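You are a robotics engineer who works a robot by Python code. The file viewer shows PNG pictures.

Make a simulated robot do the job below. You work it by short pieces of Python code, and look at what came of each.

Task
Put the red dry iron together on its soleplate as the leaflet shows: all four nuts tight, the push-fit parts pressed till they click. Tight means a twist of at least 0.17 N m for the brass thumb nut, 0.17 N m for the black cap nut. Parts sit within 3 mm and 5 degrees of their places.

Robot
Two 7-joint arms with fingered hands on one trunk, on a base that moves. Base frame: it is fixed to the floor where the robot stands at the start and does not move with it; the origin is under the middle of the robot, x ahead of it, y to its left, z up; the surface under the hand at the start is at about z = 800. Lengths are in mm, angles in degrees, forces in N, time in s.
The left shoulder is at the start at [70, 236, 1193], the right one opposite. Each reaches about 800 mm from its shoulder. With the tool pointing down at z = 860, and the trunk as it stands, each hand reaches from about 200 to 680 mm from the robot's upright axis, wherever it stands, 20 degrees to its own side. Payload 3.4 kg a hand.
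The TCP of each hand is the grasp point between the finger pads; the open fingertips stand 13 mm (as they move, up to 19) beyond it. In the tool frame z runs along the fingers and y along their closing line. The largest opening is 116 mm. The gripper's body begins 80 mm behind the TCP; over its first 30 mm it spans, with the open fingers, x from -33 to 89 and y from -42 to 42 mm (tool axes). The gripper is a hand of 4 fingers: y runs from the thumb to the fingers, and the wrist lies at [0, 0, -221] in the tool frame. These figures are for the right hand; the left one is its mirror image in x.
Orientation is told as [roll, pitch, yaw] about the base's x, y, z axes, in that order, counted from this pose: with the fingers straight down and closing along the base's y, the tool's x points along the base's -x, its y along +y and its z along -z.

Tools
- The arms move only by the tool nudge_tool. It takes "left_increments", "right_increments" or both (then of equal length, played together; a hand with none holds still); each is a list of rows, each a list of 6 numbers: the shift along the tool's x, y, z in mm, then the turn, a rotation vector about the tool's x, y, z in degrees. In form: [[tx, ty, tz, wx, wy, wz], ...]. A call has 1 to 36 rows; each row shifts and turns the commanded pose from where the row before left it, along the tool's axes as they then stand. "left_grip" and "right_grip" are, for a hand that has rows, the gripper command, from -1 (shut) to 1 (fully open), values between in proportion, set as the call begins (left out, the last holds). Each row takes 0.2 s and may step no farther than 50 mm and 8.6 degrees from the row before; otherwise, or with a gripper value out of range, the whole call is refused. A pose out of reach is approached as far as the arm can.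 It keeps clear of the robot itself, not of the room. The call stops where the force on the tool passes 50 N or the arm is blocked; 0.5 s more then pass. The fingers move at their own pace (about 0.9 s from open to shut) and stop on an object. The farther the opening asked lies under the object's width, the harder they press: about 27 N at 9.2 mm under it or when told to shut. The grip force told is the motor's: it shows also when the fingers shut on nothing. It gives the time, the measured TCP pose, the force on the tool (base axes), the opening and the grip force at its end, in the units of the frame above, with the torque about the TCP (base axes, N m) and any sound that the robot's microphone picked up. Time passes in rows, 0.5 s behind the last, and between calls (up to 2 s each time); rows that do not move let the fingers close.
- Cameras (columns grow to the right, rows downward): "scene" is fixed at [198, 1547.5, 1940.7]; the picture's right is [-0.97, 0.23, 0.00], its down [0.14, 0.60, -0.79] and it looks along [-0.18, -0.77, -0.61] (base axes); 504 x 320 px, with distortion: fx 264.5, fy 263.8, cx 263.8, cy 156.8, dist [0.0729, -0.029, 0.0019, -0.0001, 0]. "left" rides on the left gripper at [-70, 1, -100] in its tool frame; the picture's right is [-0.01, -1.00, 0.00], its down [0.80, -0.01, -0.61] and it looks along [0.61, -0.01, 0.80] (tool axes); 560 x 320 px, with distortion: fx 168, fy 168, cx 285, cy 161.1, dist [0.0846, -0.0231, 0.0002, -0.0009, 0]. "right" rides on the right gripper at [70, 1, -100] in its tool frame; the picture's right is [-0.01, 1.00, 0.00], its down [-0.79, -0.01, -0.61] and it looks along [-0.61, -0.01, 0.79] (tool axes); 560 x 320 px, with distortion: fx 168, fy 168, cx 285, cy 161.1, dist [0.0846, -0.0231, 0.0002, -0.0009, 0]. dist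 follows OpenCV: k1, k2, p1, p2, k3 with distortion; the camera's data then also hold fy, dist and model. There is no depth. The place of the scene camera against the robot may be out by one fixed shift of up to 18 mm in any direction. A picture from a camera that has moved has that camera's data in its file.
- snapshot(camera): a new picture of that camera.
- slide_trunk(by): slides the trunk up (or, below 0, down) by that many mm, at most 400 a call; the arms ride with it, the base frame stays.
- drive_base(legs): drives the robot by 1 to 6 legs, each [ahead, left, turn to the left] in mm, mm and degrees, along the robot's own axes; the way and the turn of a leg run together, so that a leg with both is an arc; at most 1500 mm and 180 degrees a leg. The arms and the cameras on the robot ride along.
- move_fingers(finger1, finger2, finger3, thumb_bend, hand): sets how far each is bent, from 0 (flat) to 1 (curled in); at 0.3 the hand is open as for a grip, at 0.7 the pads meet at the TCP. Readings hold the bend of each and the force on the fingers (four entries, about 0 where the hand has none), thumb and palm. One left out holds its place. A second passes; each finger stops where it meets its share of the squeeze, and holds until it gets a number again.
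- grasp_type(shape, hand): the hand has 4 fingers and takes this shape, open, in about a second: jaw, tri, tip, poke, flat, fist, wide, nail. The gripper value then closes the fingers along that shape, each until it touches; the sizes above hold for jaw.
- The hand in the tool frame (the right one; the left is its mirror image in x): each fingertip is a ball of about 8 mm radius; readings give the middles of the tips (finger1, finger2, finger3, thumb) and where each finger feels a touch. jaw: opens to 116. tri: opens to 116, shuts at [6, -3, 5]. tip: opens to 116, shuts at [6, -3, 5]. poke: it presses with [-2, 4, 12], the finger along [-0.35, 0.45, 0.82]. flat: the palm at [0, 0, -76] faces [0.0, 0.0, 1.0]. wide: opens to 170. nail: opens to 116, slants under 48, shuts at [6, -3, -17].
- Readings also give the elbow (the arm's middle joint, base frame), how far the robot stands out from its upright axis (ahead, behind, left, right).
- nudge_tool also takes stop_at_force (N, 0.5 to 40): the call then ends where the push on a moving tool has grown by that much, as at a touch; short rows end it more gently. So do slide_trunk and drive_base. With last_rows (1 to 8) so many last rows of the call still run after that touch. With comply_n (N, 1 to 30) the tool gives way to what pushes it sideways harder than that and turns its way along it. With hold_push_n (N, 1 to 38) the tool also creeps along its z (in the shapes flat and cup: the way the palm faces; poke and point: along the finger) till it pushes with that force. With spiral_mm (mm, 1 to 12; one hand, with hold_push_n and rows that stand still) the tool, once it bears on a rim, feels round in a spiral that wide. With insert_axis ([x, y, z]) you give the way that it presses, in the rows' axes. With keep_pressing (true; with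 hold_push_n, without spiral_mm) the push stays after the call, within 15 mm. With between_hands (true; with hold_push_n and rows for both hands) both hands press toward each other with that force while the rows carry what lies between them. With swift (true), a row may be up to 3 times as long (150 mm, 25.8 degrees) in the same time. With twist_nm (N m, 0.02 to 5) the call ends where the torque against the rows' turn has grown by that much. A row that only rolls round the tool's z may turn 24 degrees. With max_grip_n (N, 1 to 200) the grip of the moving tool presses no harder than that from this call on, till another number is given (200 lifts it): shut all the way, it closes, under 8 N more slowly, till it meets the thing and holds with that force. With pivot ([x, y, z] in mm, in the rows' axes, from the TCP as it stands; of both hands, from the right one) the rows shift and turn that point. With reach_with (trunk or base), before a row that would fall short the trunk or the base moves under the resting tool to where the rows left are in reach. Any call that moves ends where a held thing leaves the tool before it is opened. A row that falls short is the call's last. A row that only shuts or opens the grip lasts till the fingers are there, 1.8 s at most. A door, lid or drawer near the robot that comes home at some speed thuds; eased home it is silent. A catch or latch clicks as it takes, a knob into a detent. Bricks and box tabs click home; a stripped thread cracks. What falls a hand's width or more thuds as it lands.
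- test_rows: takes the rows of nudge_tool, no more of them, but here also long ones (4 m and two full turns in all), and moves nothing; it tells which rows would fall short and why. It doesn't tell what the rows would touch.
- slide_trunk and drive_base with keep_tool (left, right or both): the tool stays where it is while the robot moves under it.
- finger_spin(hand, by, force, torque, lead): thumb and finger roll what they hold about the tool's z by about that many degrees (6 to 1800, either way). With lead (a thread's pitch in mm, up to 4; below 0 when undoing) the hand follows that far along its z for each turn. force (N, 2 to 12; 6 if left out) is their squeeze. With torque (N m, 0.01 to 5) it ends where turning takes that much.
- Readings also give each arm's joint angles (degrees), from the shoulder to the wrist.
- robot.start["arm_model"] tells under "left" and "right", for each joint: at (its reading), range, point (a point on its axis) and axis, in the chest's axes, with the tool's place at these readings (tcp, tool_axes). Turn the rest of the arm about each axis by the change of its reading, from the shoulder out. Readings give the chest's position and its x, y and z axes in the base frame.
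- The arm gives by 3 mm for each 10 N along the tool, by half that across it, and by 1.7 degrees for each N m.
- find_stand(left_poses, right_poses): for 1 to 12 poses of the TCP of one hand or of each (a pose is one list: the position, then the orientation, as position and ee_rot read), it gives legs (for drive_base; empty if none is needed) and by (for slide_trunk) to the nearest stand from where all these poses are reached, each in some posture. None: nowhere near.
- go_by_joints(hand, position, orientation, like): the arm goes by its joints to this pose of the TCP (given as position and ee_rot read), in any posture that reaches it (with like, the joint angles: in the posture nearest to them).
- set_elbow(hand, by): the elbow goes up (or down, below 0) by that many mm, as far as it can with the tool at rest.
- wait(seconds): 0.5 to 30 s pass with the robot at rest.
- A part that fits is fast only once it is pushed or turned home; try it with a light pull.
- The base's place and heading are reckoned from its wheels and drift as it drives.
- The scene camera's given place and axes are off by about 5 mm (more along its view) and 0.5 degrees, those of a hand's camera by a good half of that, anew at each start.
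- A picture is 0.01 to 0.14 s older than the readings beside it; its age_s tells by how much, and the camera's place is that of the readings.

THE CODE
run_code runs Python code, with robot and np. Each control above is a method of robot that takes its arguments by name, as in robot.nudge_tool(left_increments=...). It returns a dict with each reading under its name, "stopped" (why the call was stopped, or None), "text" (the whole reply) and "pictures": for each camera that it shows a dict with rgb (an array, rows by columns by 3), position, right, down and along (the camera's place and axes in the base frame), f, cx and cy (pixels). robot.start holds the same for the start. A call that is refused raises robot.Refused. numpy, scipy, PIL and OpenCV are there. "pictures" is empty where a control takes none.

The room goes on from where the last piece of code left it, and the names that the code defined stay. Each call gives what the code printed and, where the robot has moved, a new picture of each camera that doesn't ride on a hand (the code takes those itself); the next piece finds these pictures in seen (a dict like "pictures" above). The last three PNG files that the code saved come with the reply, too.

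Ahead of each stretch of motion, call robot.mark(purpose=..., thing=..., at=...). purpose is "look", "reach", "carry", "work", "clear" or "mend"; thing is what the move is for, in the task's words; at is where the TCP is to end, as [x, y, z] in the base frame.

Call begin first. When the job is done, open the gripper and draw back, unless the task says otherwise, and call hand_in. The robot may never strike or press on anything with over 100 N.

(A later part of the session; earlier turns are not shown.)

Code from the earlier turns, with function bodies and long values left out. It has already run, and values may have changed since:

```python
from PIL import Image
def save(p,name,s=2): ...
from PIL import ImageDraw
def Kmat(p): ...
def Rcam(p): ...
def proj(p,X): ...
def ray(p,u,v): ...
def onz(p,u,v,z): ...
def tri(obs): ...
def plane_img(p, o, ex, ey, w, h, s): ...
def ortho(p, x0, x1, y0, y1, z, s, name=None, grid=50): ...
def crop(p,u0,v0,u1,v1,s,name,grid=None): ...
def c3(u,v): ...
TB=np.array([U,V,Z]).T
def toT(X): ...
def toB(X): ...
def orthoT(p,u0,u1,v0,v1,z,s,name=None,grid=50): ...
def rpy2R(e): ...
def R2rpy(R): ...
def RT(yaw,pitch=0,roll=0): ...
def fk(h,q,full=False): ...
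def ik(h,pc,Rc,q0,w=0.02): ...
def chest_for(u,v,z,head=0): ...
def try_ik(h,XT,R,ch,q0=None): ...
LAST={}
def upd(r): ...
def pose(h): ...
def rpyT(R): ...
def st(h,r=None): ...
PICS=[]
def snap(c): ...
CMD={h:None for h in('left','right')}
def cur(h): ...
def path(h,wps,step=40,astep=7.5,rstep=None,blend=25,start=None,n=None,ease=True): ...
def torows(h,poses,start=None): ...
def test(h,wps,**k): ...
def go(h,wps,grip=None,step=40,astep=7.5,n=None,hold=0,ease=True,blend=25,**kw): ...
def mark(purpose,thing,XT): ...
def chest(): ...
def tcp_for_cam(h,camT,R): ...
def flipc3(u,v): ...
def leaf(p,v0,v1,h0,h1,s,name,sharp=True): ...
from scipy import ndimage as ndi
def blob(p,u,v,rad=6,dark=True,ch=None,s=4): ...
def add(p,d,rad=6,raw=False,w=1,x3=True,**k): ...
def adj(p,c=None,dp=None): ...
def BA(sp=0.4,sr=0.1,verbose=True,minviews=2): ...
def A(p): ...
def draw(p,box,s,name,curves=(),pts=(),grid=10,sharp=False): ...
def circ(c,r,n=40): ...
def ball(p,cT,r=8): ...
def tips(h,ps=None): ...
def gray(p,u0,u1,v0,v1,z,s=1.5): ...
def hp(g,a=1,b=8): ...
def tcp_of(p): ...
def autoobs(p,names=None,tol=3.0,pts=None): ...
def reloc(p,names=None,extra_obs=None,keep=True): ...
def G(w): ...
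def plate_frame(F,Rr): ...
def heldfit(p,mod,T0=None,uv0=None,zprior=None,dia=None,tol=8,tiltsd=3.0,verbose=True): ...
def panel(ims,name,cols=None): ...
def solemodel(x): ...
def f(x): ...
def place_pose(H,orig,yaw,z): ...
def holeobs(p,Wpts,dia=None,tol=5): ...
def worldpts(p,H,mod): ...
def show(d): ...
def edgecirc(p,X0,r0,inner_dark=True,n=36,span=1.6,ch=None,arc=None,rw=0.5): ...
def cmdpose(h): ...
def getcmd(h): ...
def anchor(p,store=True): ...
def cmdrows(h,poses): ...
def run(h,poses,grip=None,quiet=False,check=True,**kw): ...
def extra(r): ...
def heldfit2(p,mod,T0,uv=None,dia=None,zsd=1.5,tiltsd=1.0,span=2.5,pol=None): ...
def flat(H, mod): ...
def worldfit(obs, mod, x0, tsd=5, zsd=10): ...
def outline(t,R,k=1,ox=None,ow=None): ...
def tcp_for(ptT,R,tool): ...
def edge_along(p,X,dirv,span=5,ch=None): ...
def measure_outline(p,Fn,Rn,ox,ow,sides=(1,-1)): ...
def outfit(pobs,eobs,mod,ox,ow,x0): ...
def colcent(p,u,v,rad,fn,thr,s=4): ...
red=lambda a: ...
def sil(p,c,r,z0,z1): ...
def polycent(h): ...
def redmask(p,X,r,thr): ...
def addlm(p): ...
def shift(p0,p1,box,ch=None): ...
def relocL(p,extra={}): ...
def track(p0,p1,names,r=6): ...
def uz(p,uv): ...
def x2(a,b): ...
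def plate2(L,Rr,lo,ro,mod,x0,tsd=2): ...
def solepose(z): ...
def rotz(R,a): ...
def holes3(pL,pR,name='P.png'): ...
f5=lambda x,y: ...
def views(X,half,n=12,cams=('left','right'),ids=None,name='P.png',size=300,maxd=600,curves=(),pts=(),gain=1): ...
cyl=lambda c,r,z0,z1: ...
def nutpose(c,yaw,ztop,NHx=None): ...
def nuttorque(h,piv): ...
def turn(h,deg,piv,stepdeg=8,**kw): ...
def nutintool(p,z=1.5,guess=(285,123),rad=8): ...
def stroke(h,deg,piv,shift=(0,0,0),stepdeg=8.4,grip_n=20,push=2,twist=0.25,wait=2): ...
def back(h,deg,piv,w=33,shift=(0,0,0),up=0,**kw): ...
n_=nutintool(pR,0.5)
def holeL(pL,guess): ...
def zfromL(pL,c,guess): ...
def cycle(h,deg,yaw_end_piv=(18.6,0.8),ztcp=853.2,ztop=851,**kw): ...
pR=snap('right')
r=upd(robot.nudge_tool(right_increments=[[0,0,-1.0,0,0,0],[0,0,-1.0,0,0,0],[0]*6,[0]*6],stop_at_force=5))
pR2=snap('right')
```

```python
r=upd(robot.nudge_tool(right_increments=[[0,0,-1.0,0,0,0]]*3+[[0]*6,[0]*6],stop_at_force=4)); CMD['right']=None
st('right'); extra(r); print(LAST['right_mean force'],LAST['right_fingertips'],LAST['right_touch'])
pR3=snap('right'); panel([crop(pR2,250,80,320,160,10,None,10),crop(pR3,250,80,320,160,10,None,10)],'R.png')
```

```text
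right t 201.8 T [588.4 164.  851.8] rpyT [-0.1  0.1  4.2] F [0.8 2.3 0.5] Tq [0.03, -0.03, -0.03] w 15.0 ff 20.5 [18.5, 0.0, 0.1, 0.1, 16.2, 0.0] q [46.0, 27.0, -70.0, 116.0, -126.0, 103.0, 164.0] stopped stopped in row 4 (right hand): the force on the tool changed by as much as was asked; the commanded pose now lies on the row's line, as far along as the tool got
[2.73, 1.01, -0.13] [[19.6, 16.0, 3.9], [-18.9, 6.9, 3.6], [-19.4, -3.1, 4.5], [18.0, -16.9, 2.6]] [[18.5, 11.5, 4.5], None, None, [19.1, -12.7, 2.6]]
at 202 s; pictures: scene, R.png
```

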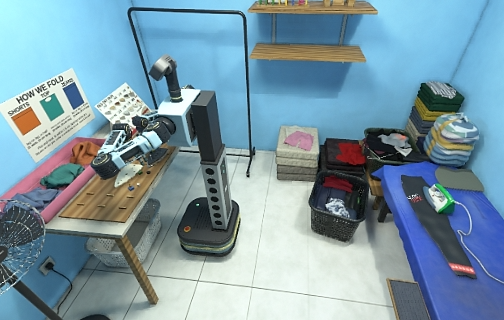

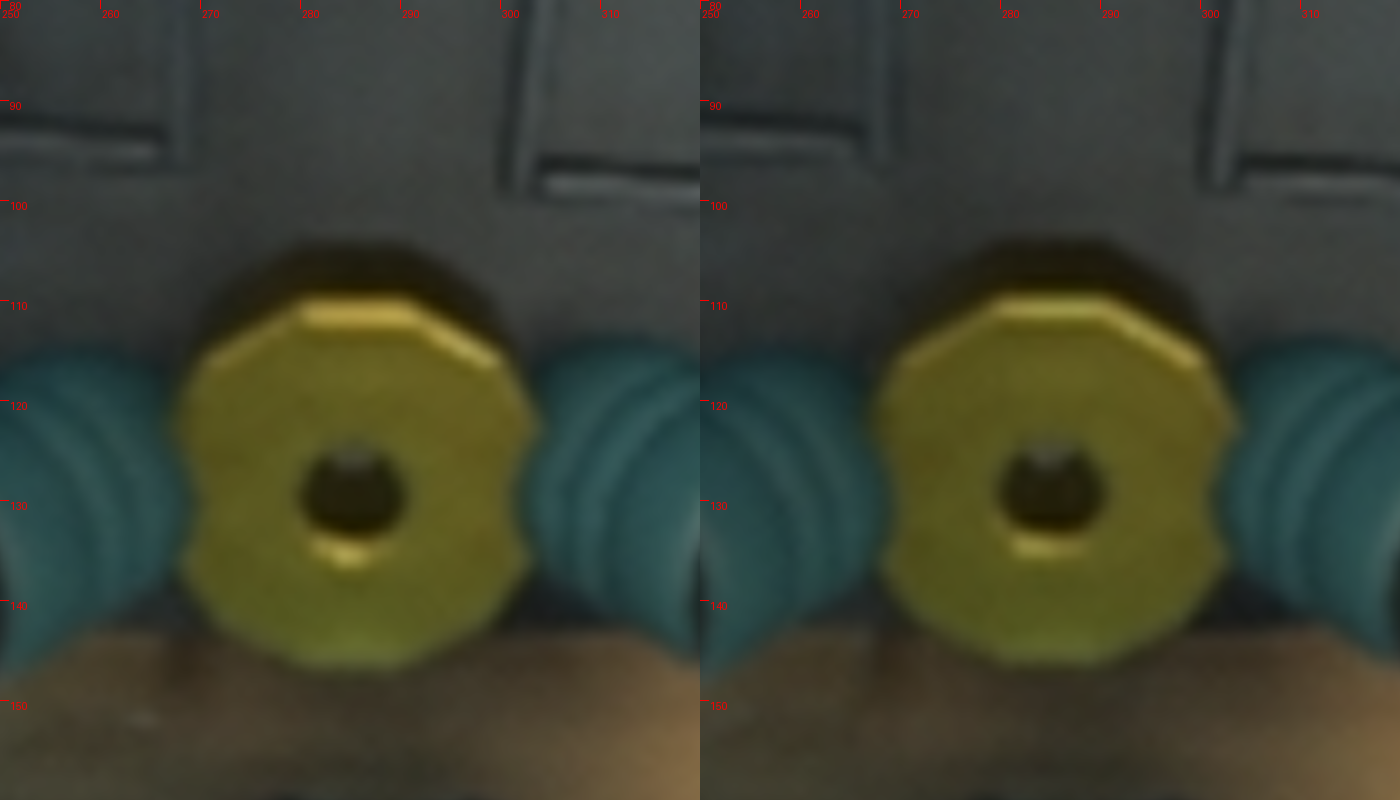

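```python
for k in range(3):
    r=cycle('right',104,ztcp=853.5)
    if r['stopped']: break
pR=snap('right'); crop(pR,220,70,350,190,8,'R.png',10)
```

```text
right t 205.9 T [563.7 180.4 852.9] rpyT [  0.2   0.2 108.4] F [0.3 0.3 0.1] Tq [0.02, -0.03, 0.0] w 33.8 ff 0.1 [0.0, 0.0, 0.1, 0.0, 0.0, 0.0] q [60.0, 27.0, -86.0, 118.0, -117.0, 94.0, 71.0] stopped None
nut in tool [18.9  1.6  2.6] [[18.5, 11.5, 4.5], None, None, [19.1, -12.7, 2.6]]
reloc 128 [ 0.9  0.4 -0.1] [0.01, -0.05, 0.06] {'dial': 0.2}
height (851.64, array([287.2, 223.4]))
right t 209.8 T [588.9 163.7 851.1] rpyT [0.2 0.3 4.2] F [ 0.6 -0.7  1.2] Tq [-0.05, 0.02, 0.05] w 13.3 ff 20.2 [17.5, 0.0, 0.0, 0.0, 18.0, 0.1] q [46.0, 27.0, -70.0, 116.0, -126.0, 103.0, 163.0] stopped None
turned 104.2 dz -1.8 axis at [569.3 162.7 851.2] nut torque 0.035 [[19.3, 16.7, 3.7], [-18.2, 6.2, 3.7], [-18.3, -3.9, 3.6], [18.1, -17.2, 5.1]] [[18.2, 12.2, 3.8], None, None, [16.5, -12.2, 4.3]]
right t 213.9 T [563.3 181.5 852.7] rpyT [  0.1   0.1 108.3] F [ 0.2 -0.3 -0.3] Tq [0.02, -0.02, 0.01] w 32.6 ff 0.0 [0.0, 0.1, 0.1, 0.0, 0.0, 0.0] q [60.0, 27.0, -85.0, 118.0, -118.0, 95.0, 71.0] stopped None
nut in tool [19.7  1.6  3. ] [[18.2, 12.2, 3.8], None, None, [16.5, -12.2, 4.3]]
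reloc 130 [ 0.9  0.4 -0.1] [0.01, -0.05, 0.06] {'dial': 0.2}
height (850.83, array([287.3, 223. ]))
right t 217.7 T [587.3 164.2 851.4] rpyT [0.4 0.3 4.3] F [-0.5 -1.2  3.4] Tq [0.07, 0.02, 0.04] w 13.3 ff 20.3 [18.3, 0.1, 0.1, 0.0, 18.8, 0.1] q [45.0, 27.0, -69.0, 116.0, -127.0, 103.0, 163.0] stopped None
turned 104.0 dz -1.3 axis at [567.7 163.1 851.5] nut torque 0.018 [[19.0, 16.1, 3.9], [-19.6, 5.9, 3.5], [-19.0, -3.4, 4.1], [18.2, -16.6, 3.8]] [[18.2, 11.3, 4.1], None, None, [19.4, -11.0, 4.4]]
right t 221.8 T [562.6 182.7 853.2] rpyT [  0.2  -0.1 108.2] F [ 0.3  0.4 -0.5] Tq [-0.01, -0.01, 0.01] w 32.2 ff 0.1 [0.1, 0.0, 0.1, 0.0, 0.0, 0.0] q [60.0, 27.0, -85.0, 118.0, -118.0, 95.0, 71.0] stopped None
nut in tool [21.   1.   2.4] [[18.2, 11.3, 4.1], None, None, [19.4, -11.0, 4.4]]
reloc 132 [ 0.9  0.4 -0.1] [0.01, -0.05, 0.06] {'dial': 0.2}
height (850.9, array([287., 223.]))
right t 225.9 T [583.2 163.3 850.9] rpyT [0.  0.4 4.1] F [-9.6  2.2  1.3] Tq [0.07, 0.03, 0.05] w 12.0 ff 19.9 [20.7, 0.0, 0.1, 0.0, 17.5, 0.1] q [45.0, 27.0, -69.0, 116.0, -127.0, 104.0, 163.0] stopped None
turned 104.1 dz -2.3 axis at [563.7 162.3 851. ] nut torque 0.103 [[19.4, 17.0, 4.2], [-19.1, 5.1, 4.5], [-19.3, -2.6, 3.6], [18.6, -14.8, 3.2]] [[17.2, 13.0, 3.5], None, None, [16.9, -10.5, 2.7]]
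at 226 s; pictures: scene, R.png
```

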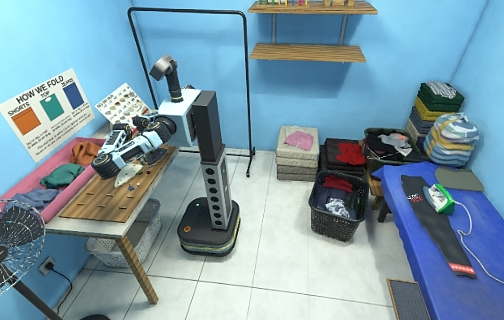

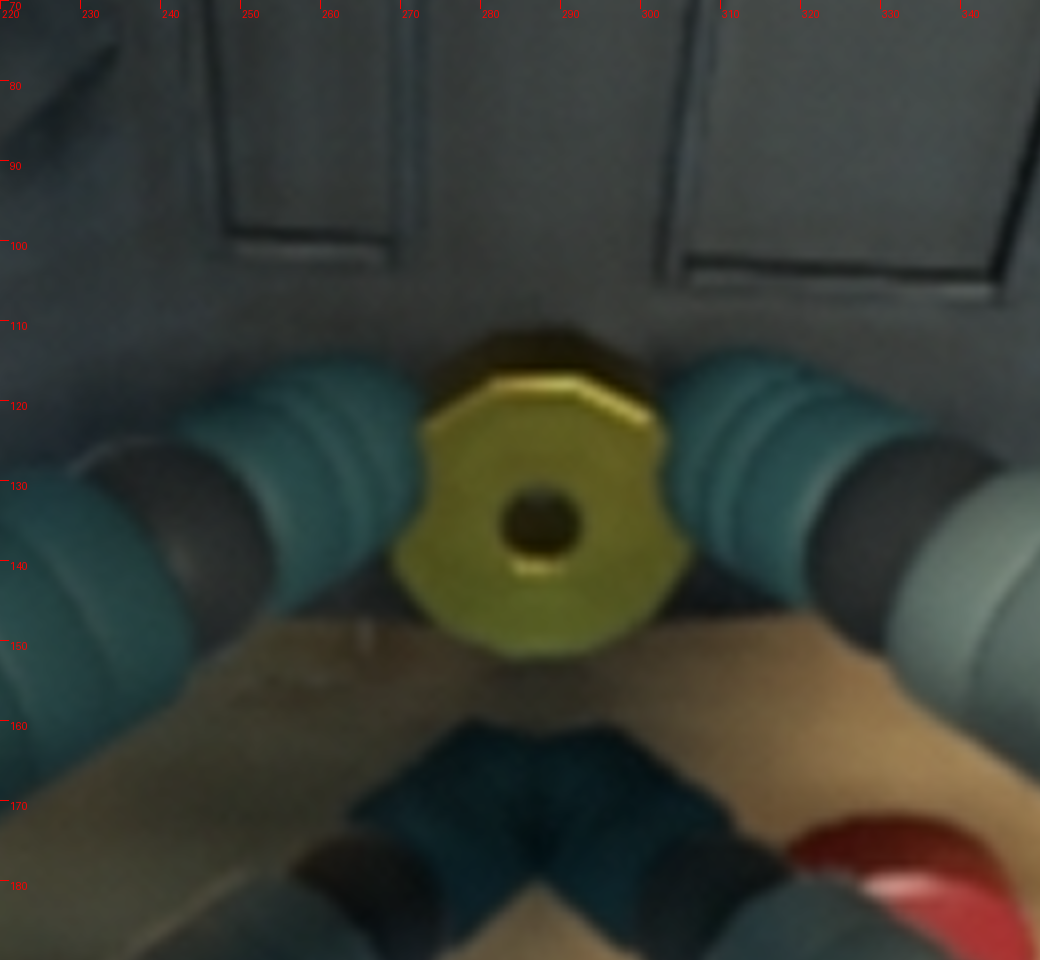

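```python
def back2(h,deg,nxy,w=33,ztcp=853.2,tgt=(20.2,0.4),bias=(0.4,1.2)):
    n=int(np.ceil(abs(deg)/8.5)); rows=[[0.]*6]+[[0,0,0,0,0,-deg/n] for k in range(n)]
    rows[1][2]=float(pose(h)[0][2]-ztcp)
    sh=np.array(nxy[:2])-tgt+bias
    for k in (1,2,3): rows[-k][0]=float(sh[0]/3); rows[-k][1]=float(sh[1]/3)
    r=upd(robot.nudge_tool(**{h+'_increments':rows,h+'_grip':G(w)},pivot=[float(nxy[0]),float(nxy[1]),0])); CMD[h]=None
    st(h); extra(r); return r
def holeguess(p,z):
    # darkest blob near the pinch
    g=ndi.gaussian_filter(p['rgb'].astype(float)@[1,1,0],2.2); sub=g[114:140,277:295]
    yel=ndi.gaussian_filter(p['rgb'].astype(float)@[1,1,-2],1)
    ring=ndi.gaussian_filter(yel,7)-ndi.gaussian_filter(yel,2.5)
    j,i=np.unravel_index(np.argmax(ring[114:140,277:295]),sub.shape); return (277+i,114+j)
def nutnow(h,ztop):
    p=snap(h); zt=toT(tcp_of(p)[0])[2]-ztop; n_=nutintool(p,zt,guess=holeguess(p,zt)); return n_,p
def cycle(h,deg,ztop=850.3,ztcp=853.2,zgrip=852.0,**kw):
    n_,p=nutnow(h,ztop); t,R=pose(h); F=R.T@np.array(LAST[h+'_force']); n_[:2]-=0.15*F[:2]; print('before back',n_)
    back2(h,deg,n_,ztcp=ztcp)
    n_,p=nutnow(h,ztop); print('nut in tool',n_)
    assert abs(n_[0]-20)<4 and abs(n_[1])<4
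    return stroke(h,deg,[19.8,0.4,0],shift=(n_[0]-20.2,n_[1]-0.4,pose(h)[0][2]-zgrip),wait=3,push=1.5,**kw)
print(nutnow('right',850.3)[0])
r=cycle('right',104)
n_,pR=nutnow('right',850.3); print(n_); crop(pR,220,70,350,190,8,'R.png',10)
```

```text
[13.1  2.   0.9]
before back [11.7  1.6  0.9]
right t 230.0 T [570.8 182.8 852.6] rpyT [  0.    0.1 108.3] F [-1.  -2.   0.1] Tq [0.0, -0.01, 0.04] w 33.1 ff 0.0 [1.7, 0.1, 0.0, 0.0, 0.0, 0.0] q [59.0, 26.0, -84.0, 117.0, -118.0, 95.0, 70.0] stopped None
nut in tool [17.2  7.4  2.4]
Traceback (most recent call last):
  File "code124", line 23, in <module>
    r=cycle('right',104)
  File "code124", line 20, in cycle
    assert abs(n_[0]-20)<4 and abs(n_[1])<4
           ^^^^^^^^^^^^^^^^^^^^^^^^^^^^^^^^
AssertionError
at 230 s; pictures: scene
```

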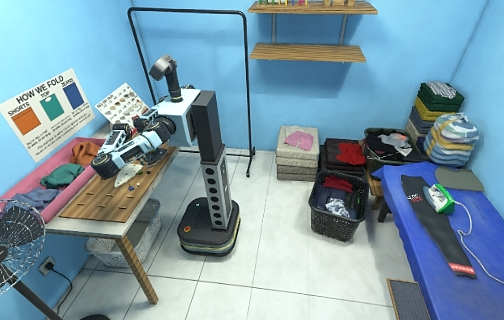

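```python
mark('mend','brass thumb nut',[563.3,181,852.5])
r=upd(robot.nudge_tool(right_increments=[[(n_[0]-20.2)/2 if False else -1.3,3.2,0,0,0,0]]*2)); CMD['right']=None; st('right')
n_,pR=nutnow('right',850.3); print(n_); crop(pR,220,70,350,190,8,'R.png',10)
```

```text
right t 230.9 T [564.3 185.3 853.4] rpyT [  0.    0.  108.1] F [ 0.  -0.1 -0.3] Tq [0.02, -0.0, 0.0] w 33.5 ff 0.1 [0.0, 0.0, 0.0, 0.1, 0.0, 0.1] q [59.0, 26.0, -84.0, 118.0, -119.0, 95.0, 71.0] stopped None
[20.6  1.5  2.7]
at 231 s; pictures: scene, R.png
```

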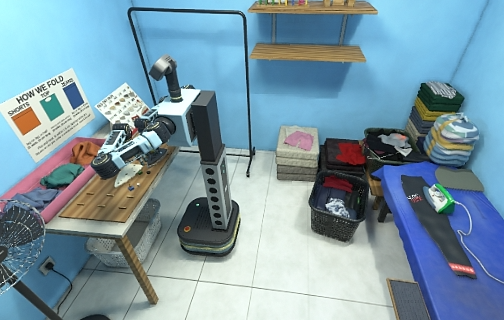

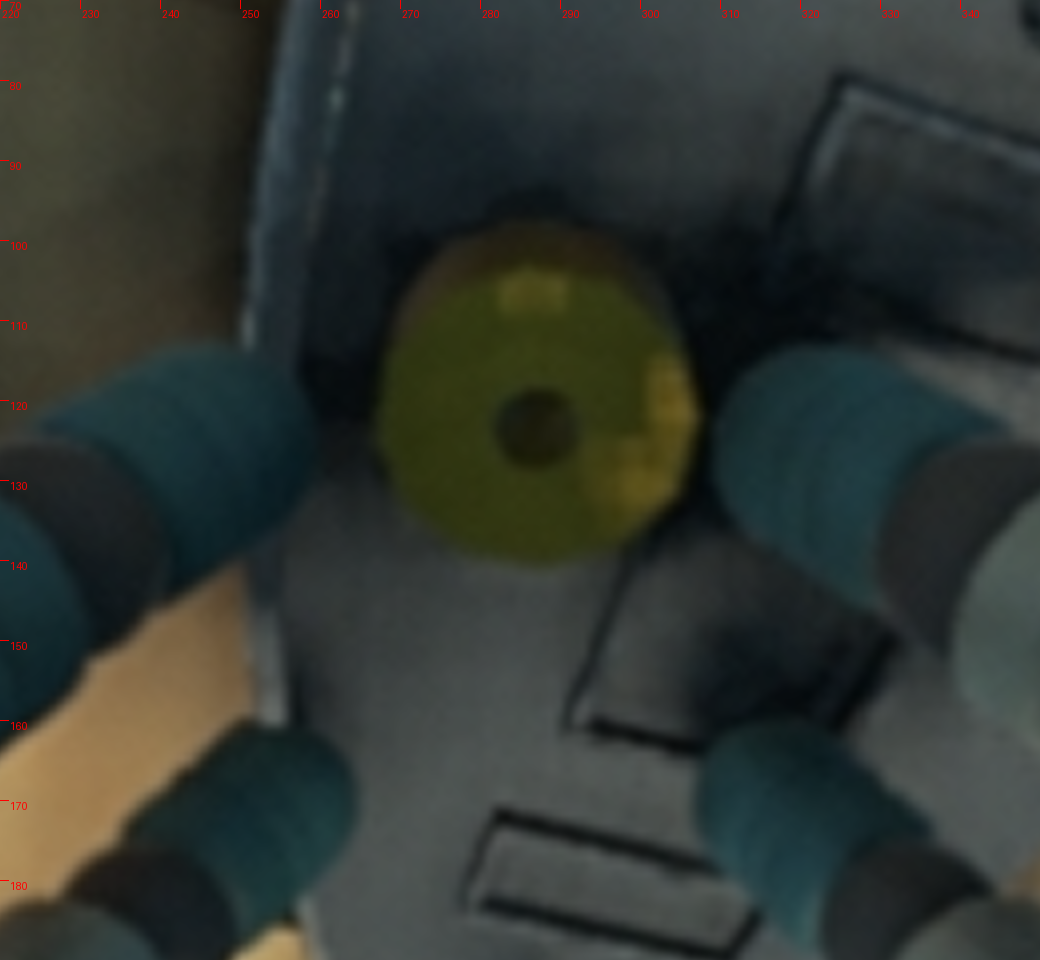

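```python
pL=snap('left')
panel([crop(PICS[116],235,140,315,245,9,None,10),crop(pL,235,140,315,245,9,None,10)],'L.png')
print(zfromL(pL,(568.4,162),(287.3,223.0)))
```

```text
reloc 138 [ 0.9  0.4 -0.1] [0.01, -0.05, 0.06] {'dial': 0.2}
(849.39, array([288.1, 222.2]))
at 231 s; pictures: L.png
```

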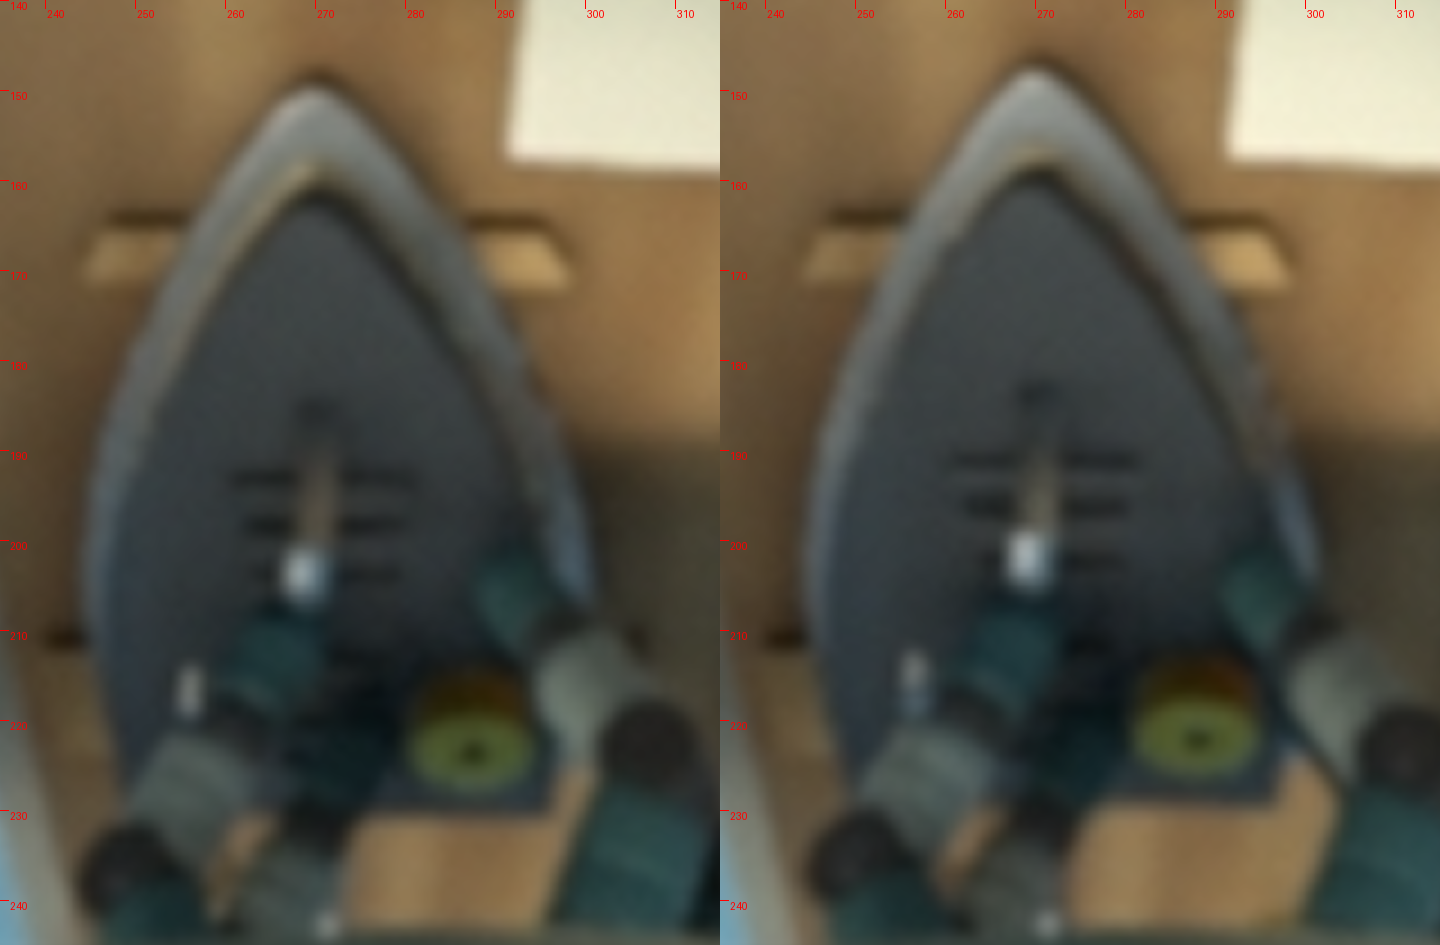

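```python
ids=[p['id'] for p in PICS[110:] if p['cam']=='right' and abs(rpyT(p['tcp'][1])[2]-108)<10]
print(ids)
ims=[]
for i in ids:
    p=PICS[i]; t,Rr=tcp_of(p)
    im=orthoT(A(p),520,590,135,225,838,4,None,grid=0)
    a=np.array(im).astype(float); a=np.clip(a*110/np.median(a),0,255).astype(np.uint8); im=Image.fromarray(a); ImageDraw.Draw(im).text((2,2),str(i),fill=(255,0,0)); ims.append(im)
panel(ims,'P.png',cols=5)
ids2=[p['id'] for p in PICS[110:] if p['cam']=='right' and abs(rpyT(p['tcp'][1])[2])<10]
ims=[]
for i in ids2:
    p=PICS[i]; g=holeguess(p,0); u,v=blob(p,*g,8); im=crop(p,u-10,v-10,u+10,v+10,14,None); a=np.array(im).astype(float); a=np.clip(a*170/np.median(a[...,0]),0,255).astype(np.uint8); im=Image.fromarray(a); d=ImageDraw.Draw(im); d.text((2,2),f'{i} v{v:.1f}',fill=(255,0,0)); d.line([(130,140),(150,140)],fill=(255,0,0)); ims.append(im)
panel(ims,'Q.png',cols=6)
```

```text
[110, 115, 118, 120, 122, 127, 129, 131, 136, 137]
at 231 s; pictures: P.png, Q.png
```

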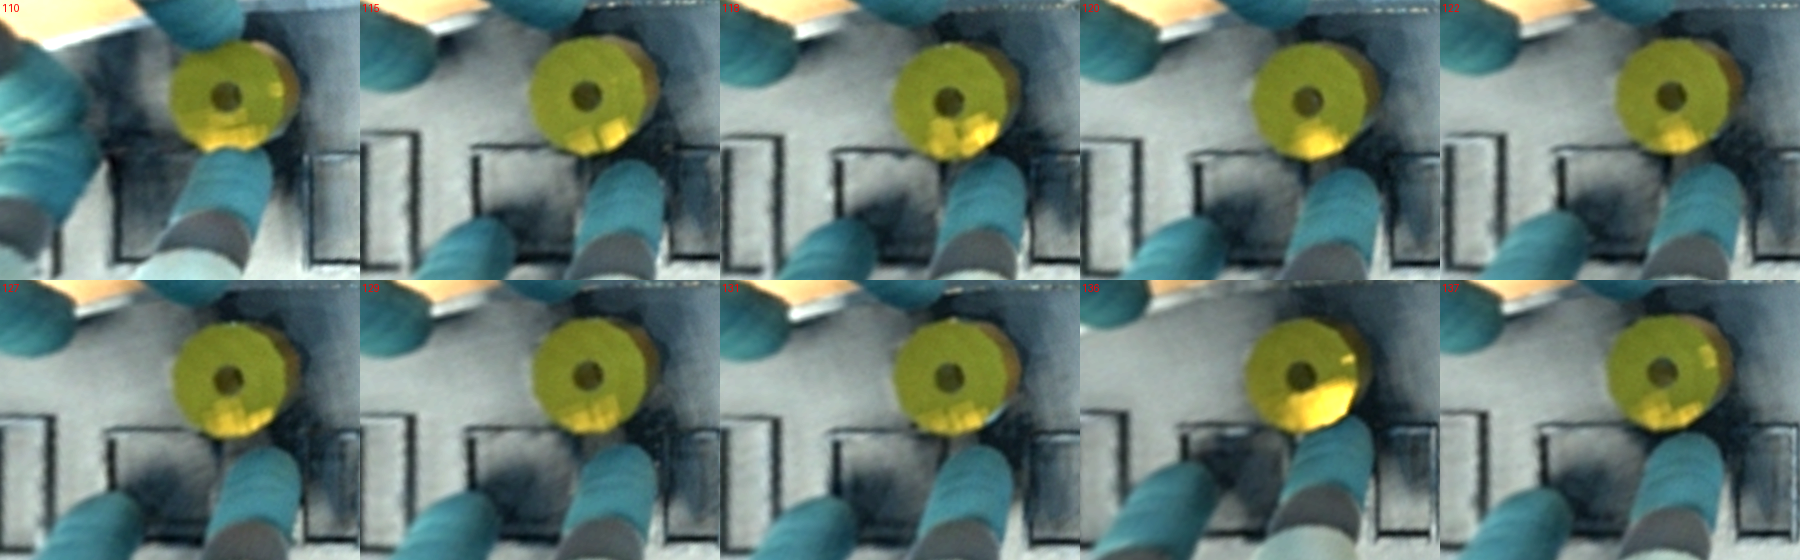

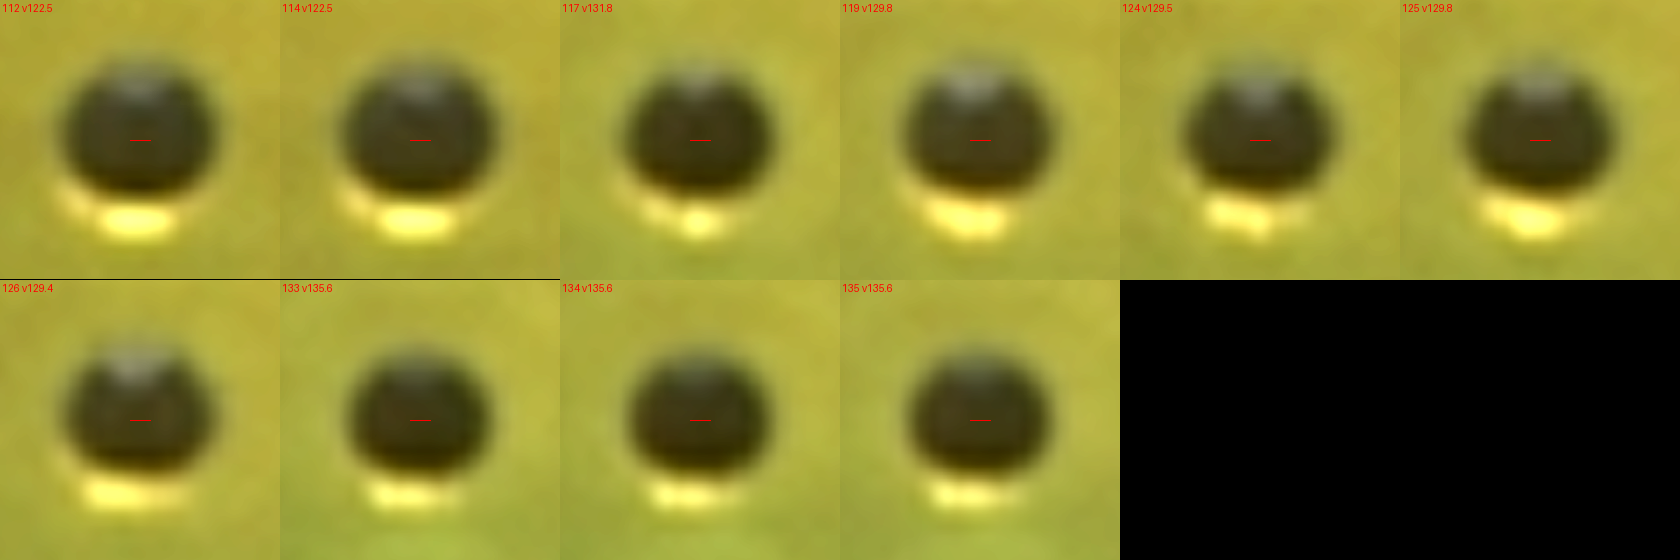

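```python
from scipy.optimize import least_squares
SM={'R':np.array([0,0,878.8]),'A':np.array([-28.9,37.9,845.3]),'B':np.array([28.9,37.9,845.3]),'F':np.array([0,117.8,878.8])}
def ironpt(x,m): 
    a=np.radians(x[2]); return np.array([x[0]+m[0]*np.cos(a)-m[1]*np.sin(a),x[1]+m[0]*np.sin(a)+m[1]*np.cos(a),m[2]])
ims=[]
for i in [108]+ids:
    p=PICS[i]; q=A(p); x0=np.array([539,124.5+(2.5 if i>=136 else 0),-0.6]); ob={}
    for n,rad in(('R',7),('A',4)):
        uv=proj(q,toB(ironpt(x0,SM[n]))); g=ndi.gaussian_filter(p['rgb'].astype(float).mean(2),1.5); a,b=int(uv[1]),int(uv[0]); sub=g[a-7:a+8,b-7:b+8]; j,k=np.unravel_index(np.argmax(sub),sub.shape)
        ob[n]=blob(p,b-7+k,a-7+j,rad,dark=False); ims.append(draw(q,np.array([ob[n][0]-12,ob[n][1]-12,ob[n][0]+12,ob[n][1]+12]),6,None,grid=None))
    uvn=blob(p,*holeguess(p,0),8) if i!=136 else blob(p,297,128,8)
    def f(x): 
        e=[proj(q,toB(ironpt(x,SM[n])))-ob[n] for n in 'RA']; e.append(proj(q,toB(ironpt(x,[28.9,37.9,x[3]])))-uvn); return np.concatenate(e)
    s=least_squares(f,[*x0,851]); print(i,np.round(s.x,2),np.round(s.fun,1))
panel(ims,'P.png',cols=12)
```

```text
108 [538.1 123.3  -0.7 868.9] [ 0.1  0.1 -0.1 -0.3 -0.1  0. ]
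110 [537.6 122.9  -0.9 855.9] [ 0.   0.1 -0.3 -0.3  0.3  0. ]
115 [539.6 122.9  -1.2 856.3] [-0.3 -1.1  0.6  2.4 -0.1  0. ]
118 [539.  122.4  -1.3 856.9] [-0.3 -1.9  1.2  4.3 -0.6  0. ]
120 [537.2 123.   -3.2 857.7] [ 0.3  0.4  0.4 -0.5 -0.9  0. ]
122 [538.7 122.6  -4.  858.2] [ 0.8  0.7  1.2 -0.5 -2.2 -0. ]
127 [537.4 123.4  -3.9 857.8] [ 0.6  1.   0.1 -1.8 -1.   0. ]
129 [538.3 123.6  -2.5 855.8] [ 0.3  0.8 -0.4 -1.8 -0.   0. ]
131 [537.7 122.8  -5.1 860.8] [ 0.9  1.6  0.4 -2.7 -1.7  0. ]
136 [540.  124.6  -8.2 865.9] [ 1.3 -1.2  2.4  4.2 -3.8  0.3]
137 [539.2 125.4  -5.  859.2] [ 0.9  1.5  0.6 -2.4 -1.8 -0. ]
at 231 s; pictures: P.png
```

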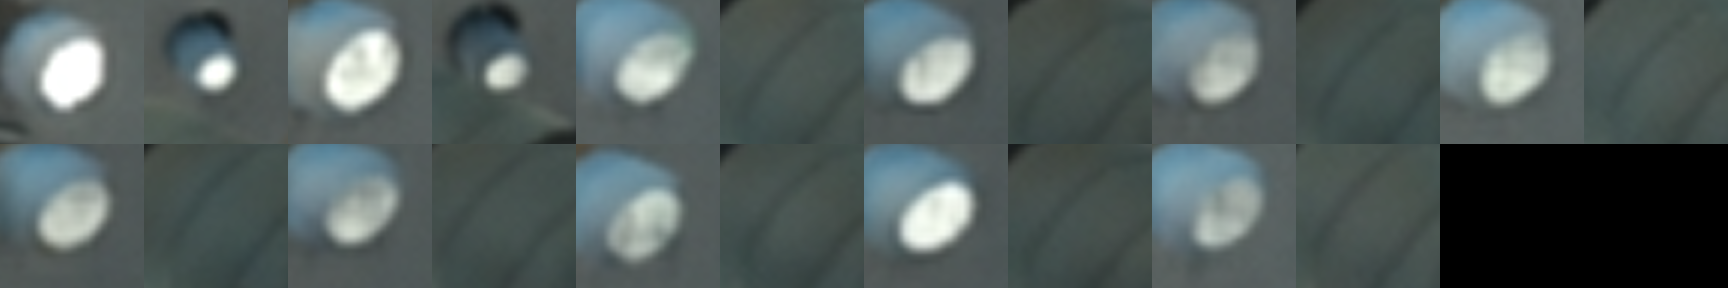

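```python
for i in [108]+ids:
    p=PICS[i]; q=A(p); x0=np.array([539,124.5+(2.5 if i>=136 else 0),-0.6])
    uv=proj(q,toB(ironpt(x0,SM['R']))); g=ndi.gaussian_filter(p['rgb'].astype(float).mean(2),1.5); a,b=int(uv[1]),int(uv[0]); sub=g[a-7:a+8,b-7:b+8]; j,k=np.unravel_index(np.argmax(sub),sub.shape)
    uvR=colcent(p,b-7+k,a-7+j,11,lambda a:a[...,0],p['rgb'][a-7+j,b-7+k,0]*0.72)
    uvn=blob(p,*holeguess(p,0),8) if i!=136 else blob(p,297,128,8)
    Rw=toT(onz(q,*uvR,878.8)); Nw=toT(onz(q,*uvn,852)); d=Nw-Rw
    c,rr=edgecirc(p,Nw,12.2,inner_dark=True,span=2,ch=[-1,-1,2.],rw=0.01)
    print(i,np.round(Rw[:2],1),np.round(d[:2],2),'dist',round(np.hypot(*d[:2]),2),'r',rr,'tcpz',round(tcp_of(p)[0][2],1))
```

```text
108 [538.2 123.3] [27.9 45.4] dist 53.31 r 13.24 tcpz 869.3
110 [537.6 122.7] [29.4 39.4] dist 49.14 r 12.59 tcpz 855.0
115 [539.3 123.1] [29.2 39. ] dist 48.77 r 12.62 tcpz 851.6
118 [538.4 122.9] [29.  38.8] dist 48.43 r 12.45 tcpz 851.7
120 [537.6 122.8] [29.3 38.9] dist 48.69 r 12.51 tcpz 852.4
122 [539.2 122.4] [28.8 38.5] dist 48.11 r 12.43 tcpz 852.7
127 [537.9 123. ] [29.4 38.6] dist 48.57 r 12.45 tcpz 853.6
129 [538.6 123.3] [29.7 38.5] dist 48.63 r 12.5 tcpz 854.0
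131 [538.4 122.8] [29.2 38.7] dist 48.5 r 12.46 tcpz 853.4
136 [540.1 125.1] [28.9 38.3] dist 48.0 r 12.23 tcpz 852.7
137 [539.9 124.8] [29.3 38.6] dist 48.46 r 12.35 tcpz 853.0
at 231 s; pictures: none, as the robot has not moved
```

```python
mark('work','brass thumb nut',[588,164,851])
r=stroke('right',104,[19.8,0.4,0],shift=(0.0,1.0,1.2),wait=3,push=2.5)
n_,pR=nutnow('right',850.3); print(n_); crop(pR,220,70,350,190,8,'R.png',10)
```

```text
right t 235.2 T [586.9 166.5 850.8] rpyT [0.  0.3 4.2] F [-5.5 -0.   2.8] Tq [0.02, 0.1, 0.02] w 13.6 ff 20.1 [20.1, 0.1, 0.0, 0.0, 19.6, 0.1] q [44.0, 26.0, -68.0, 115.0, -128.0, 105.0, 162.0] stopped None
turned 103.9 dz -2.6 axis at [567.1 165.5 850.9] nut torque 0.025 [[18.8, 15.8, 3.6], [-19.5, 5.9, 4.3], [-18.4, -4.3, 4.9], [18.4, -17.5, 3.5]] [[17.7, 11.2, 4.1], None, None, [17.8, -11.5, 4.0]]
[16.1  0.6  0.2]
at 235 s; pictures: scene, R.png
```

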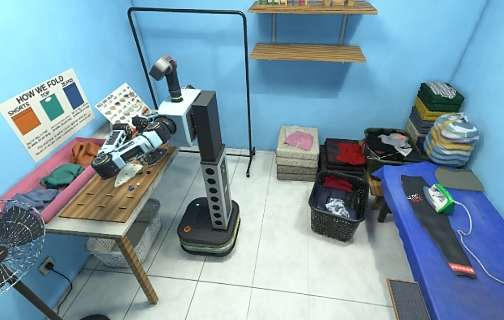

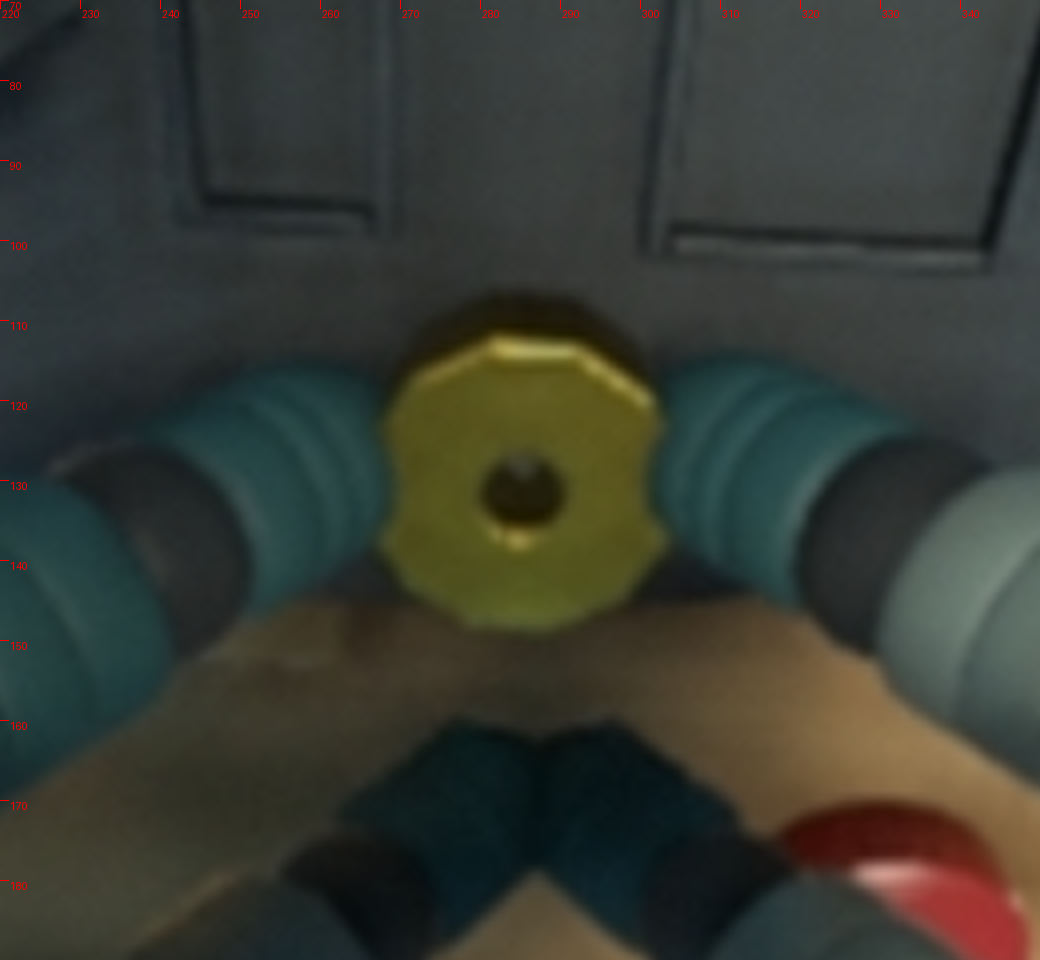

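```python
ims=[]
for i in [112,117,119,124,133,pR['id']]:
    p=PICS[i]; g=holeguess(p,0); u,v=blob(p,*g,8); im=crop(p,u-10,v-10,u+10,v+10,14,None); a=np.array(im).astype(float); a=np.clip(a*200/np.median(a[...,0]),0,255).astype(np.uint8); im=Image.fromarray(a); d=ImageDraw.Draw(im); d.text((2,2),f'{i} v{v:.1f}',fill=(255,0,0)); d.line([(130,140),(150,140)],fill=(255,0,0)); ims.append(im)
    prof=ndi.map_coordinates(p['rgb'][...,2].astype(float),[v+np.arange(-6,3,0.5),u+0*np.arange(-6,3,0.5)],order=3); print(i,np.round(prof).astype(int).tolist())
panel(ims,'Q.png',cols=6)
pL=snap('left'); crop(pL,255,195,315,245,16,'L.png',5)
```

```text
112 [33, 34, 34, 36, 38, 38, 31, 23, 16, 13, 12, 11, 10, 9, 9, 8, 5, 0]
117 [38, 41, 45, 46, 42, 35, 26, 19, 14, 11, 8, 7, 8, 8, 7, 5, 3, 0]
119 [38, 43, 49, 53, 54, 49, 40, 30, 21, 15, 13, 13, 12, 12, 11, 10, 7, 3]
124 [35, 37, 39, 42, 45, 45, 41, 33, 25, 19, 14, 12, 10, 9, 8, 7, 3, 0]
133 [35, 35, 34, 33, 31, 28, 25, 20, 16, 13, 11, 10, 9, 8, 6, 4, 2, -1]
139 [35, 36, 39, 42, 45, 45, 41, 33, 25, 17, 11, 8, 8, 8, 7, 5, 2, -1]
at 235 s; pictures: Q.png, L.png
```

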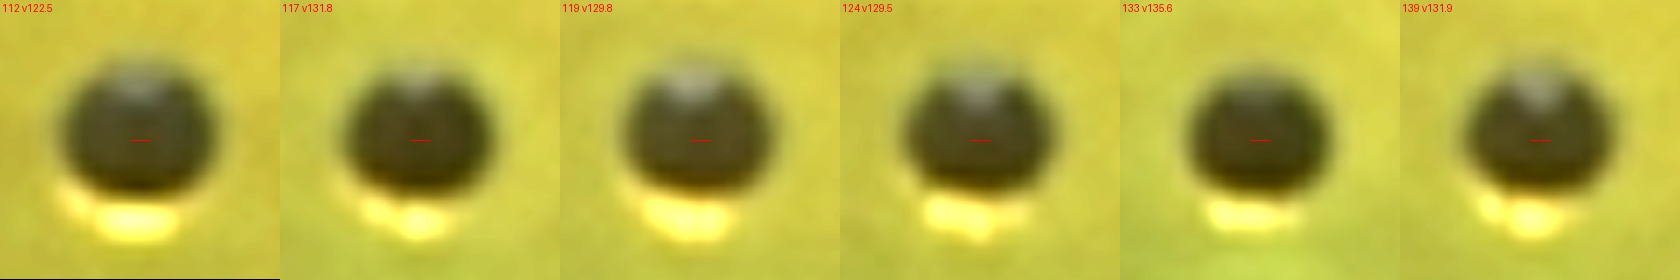

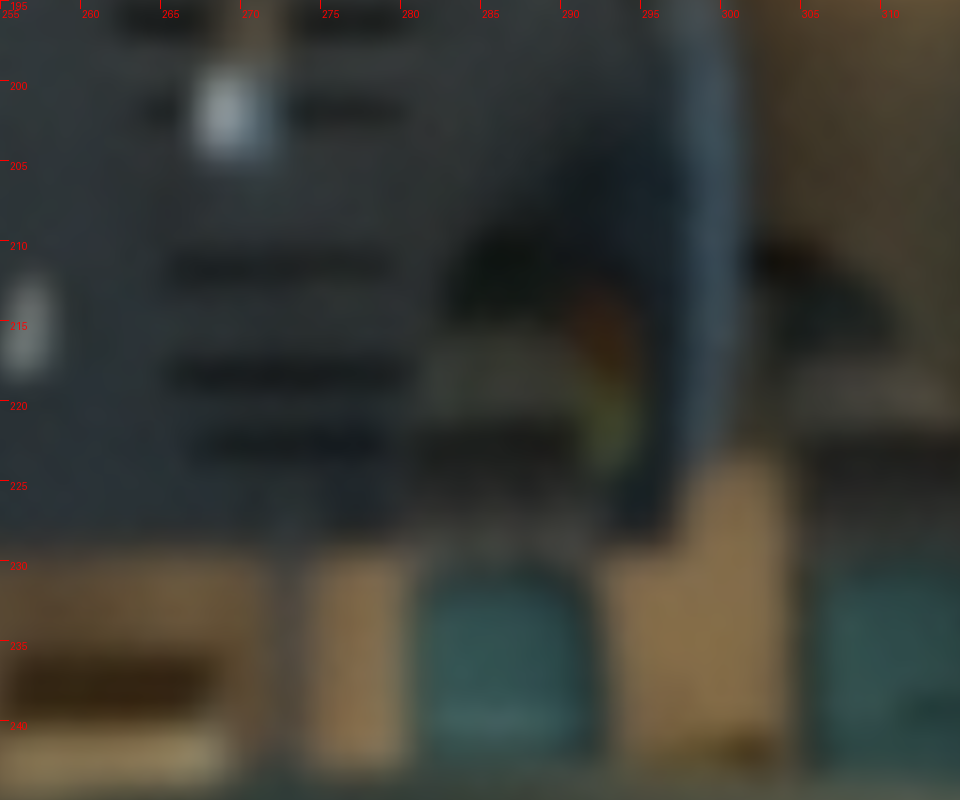

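```python
n=6; rows=[[0.]*6]+[[0,0,0,0,0,-8.5] for k in range(n)]; rows[1][2]=-2.0
rows[-1][0]=-1.2; rows[-2][1]=0.6
r=upd(robot.nudge_tool(right_increments=rows,right_grip=G(33),pivot=[18.6,0.6,0])); CMD['right']=None; st('right')
n_,pR=nutnow('right',851); print(n_); crop(pR,220,70,350,190,8,'R.png',10)
```

```text
right t 239.1 T [581.6 180.2 852.6] rpyT [ 0.   0.3 55.2] F [-0.7 -0.5 -0.5] Tq [-0.02, -0.02, 0.03] w 32.8 ff 0.1 [0.1, 0.0, 0.1, 0.0, 0.0, 0.0] q [52.0, 25.0, -76.0, 115.0, -123.0, 100.0, 117.0] stopped None
[19.8  0.8  0.7]
at 239 s; pictures: scene, R.png
```

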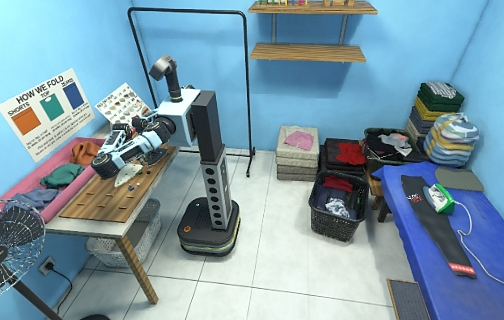

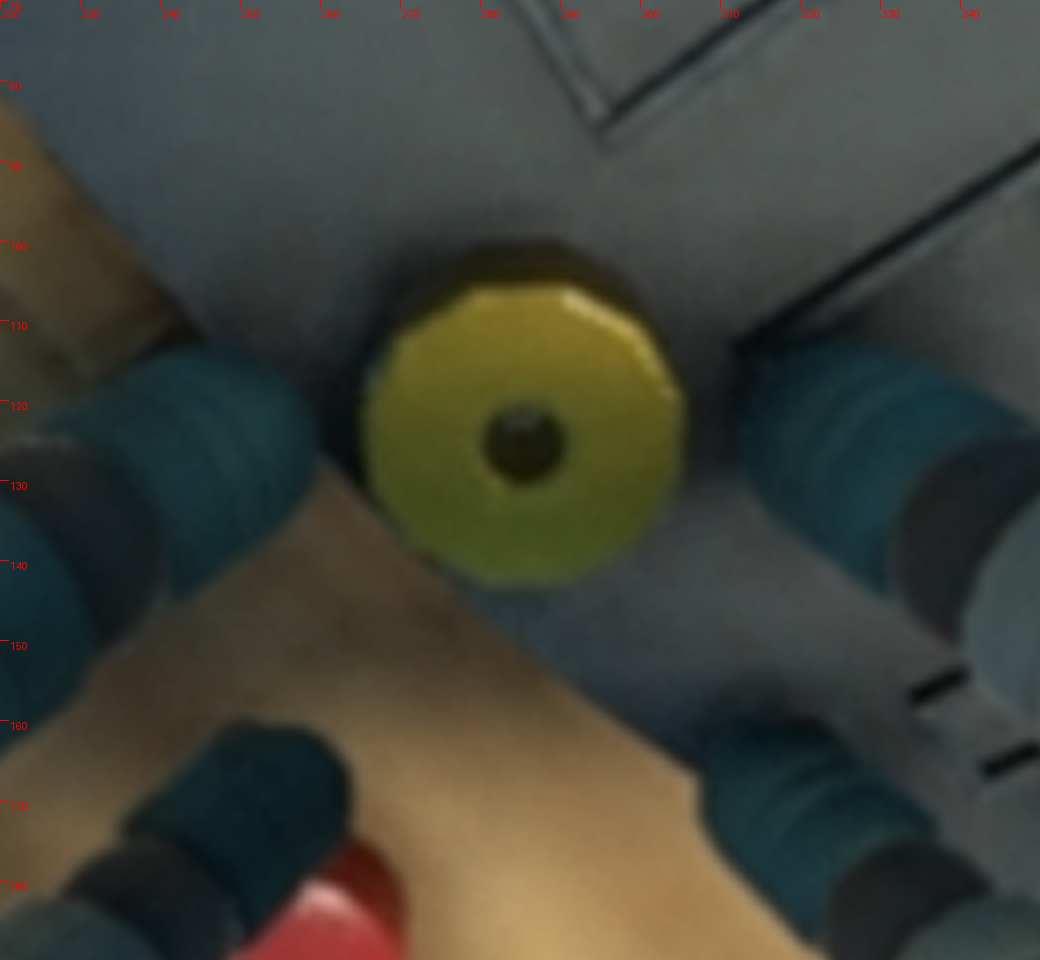

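```python
try:
    r=upd(robot.finger_spin(hand='right',by=20,force=6,lead=0.8,torque=0.2)); CMD['right']=None; st('right'); extra(r); print(LAST['right_fingertips'])
except robot.Refused as e: print('refused',e)
n_,pR=nutnow('right',851); print(n_); crop(pR,220,70,350,190,8,'R.png',10)
```

```text
right t 248.9 T [581.5 179.9 852.4] rpyT [ 0.5  0.1 55.6] F [ 0.3 -2.1 -0.9] Tq [0.02, -0.03, 0.08] w 13.4 ff 5.6 [4.8, 0.1, 0.1, 0.0, 5.3, 0.1] q [52.0, 25.0, -76.0, 115.0, -122.0, 100.0, 117.0] stopped the jaws are shut, and hold nothing
  | fingers rolled: 0.0
  | strokes: 0
  | stopped: the jaws are shut, and hold nothing
[[18.6, 22.2, 5.2], [-18.9, 6.2, 3.6], [-18.9, -5.1, 3.6], [18.3, -17.1, 3.3]]
[19.4  1.2  0.2]
at 249 s; pictures: scene, R.png
```

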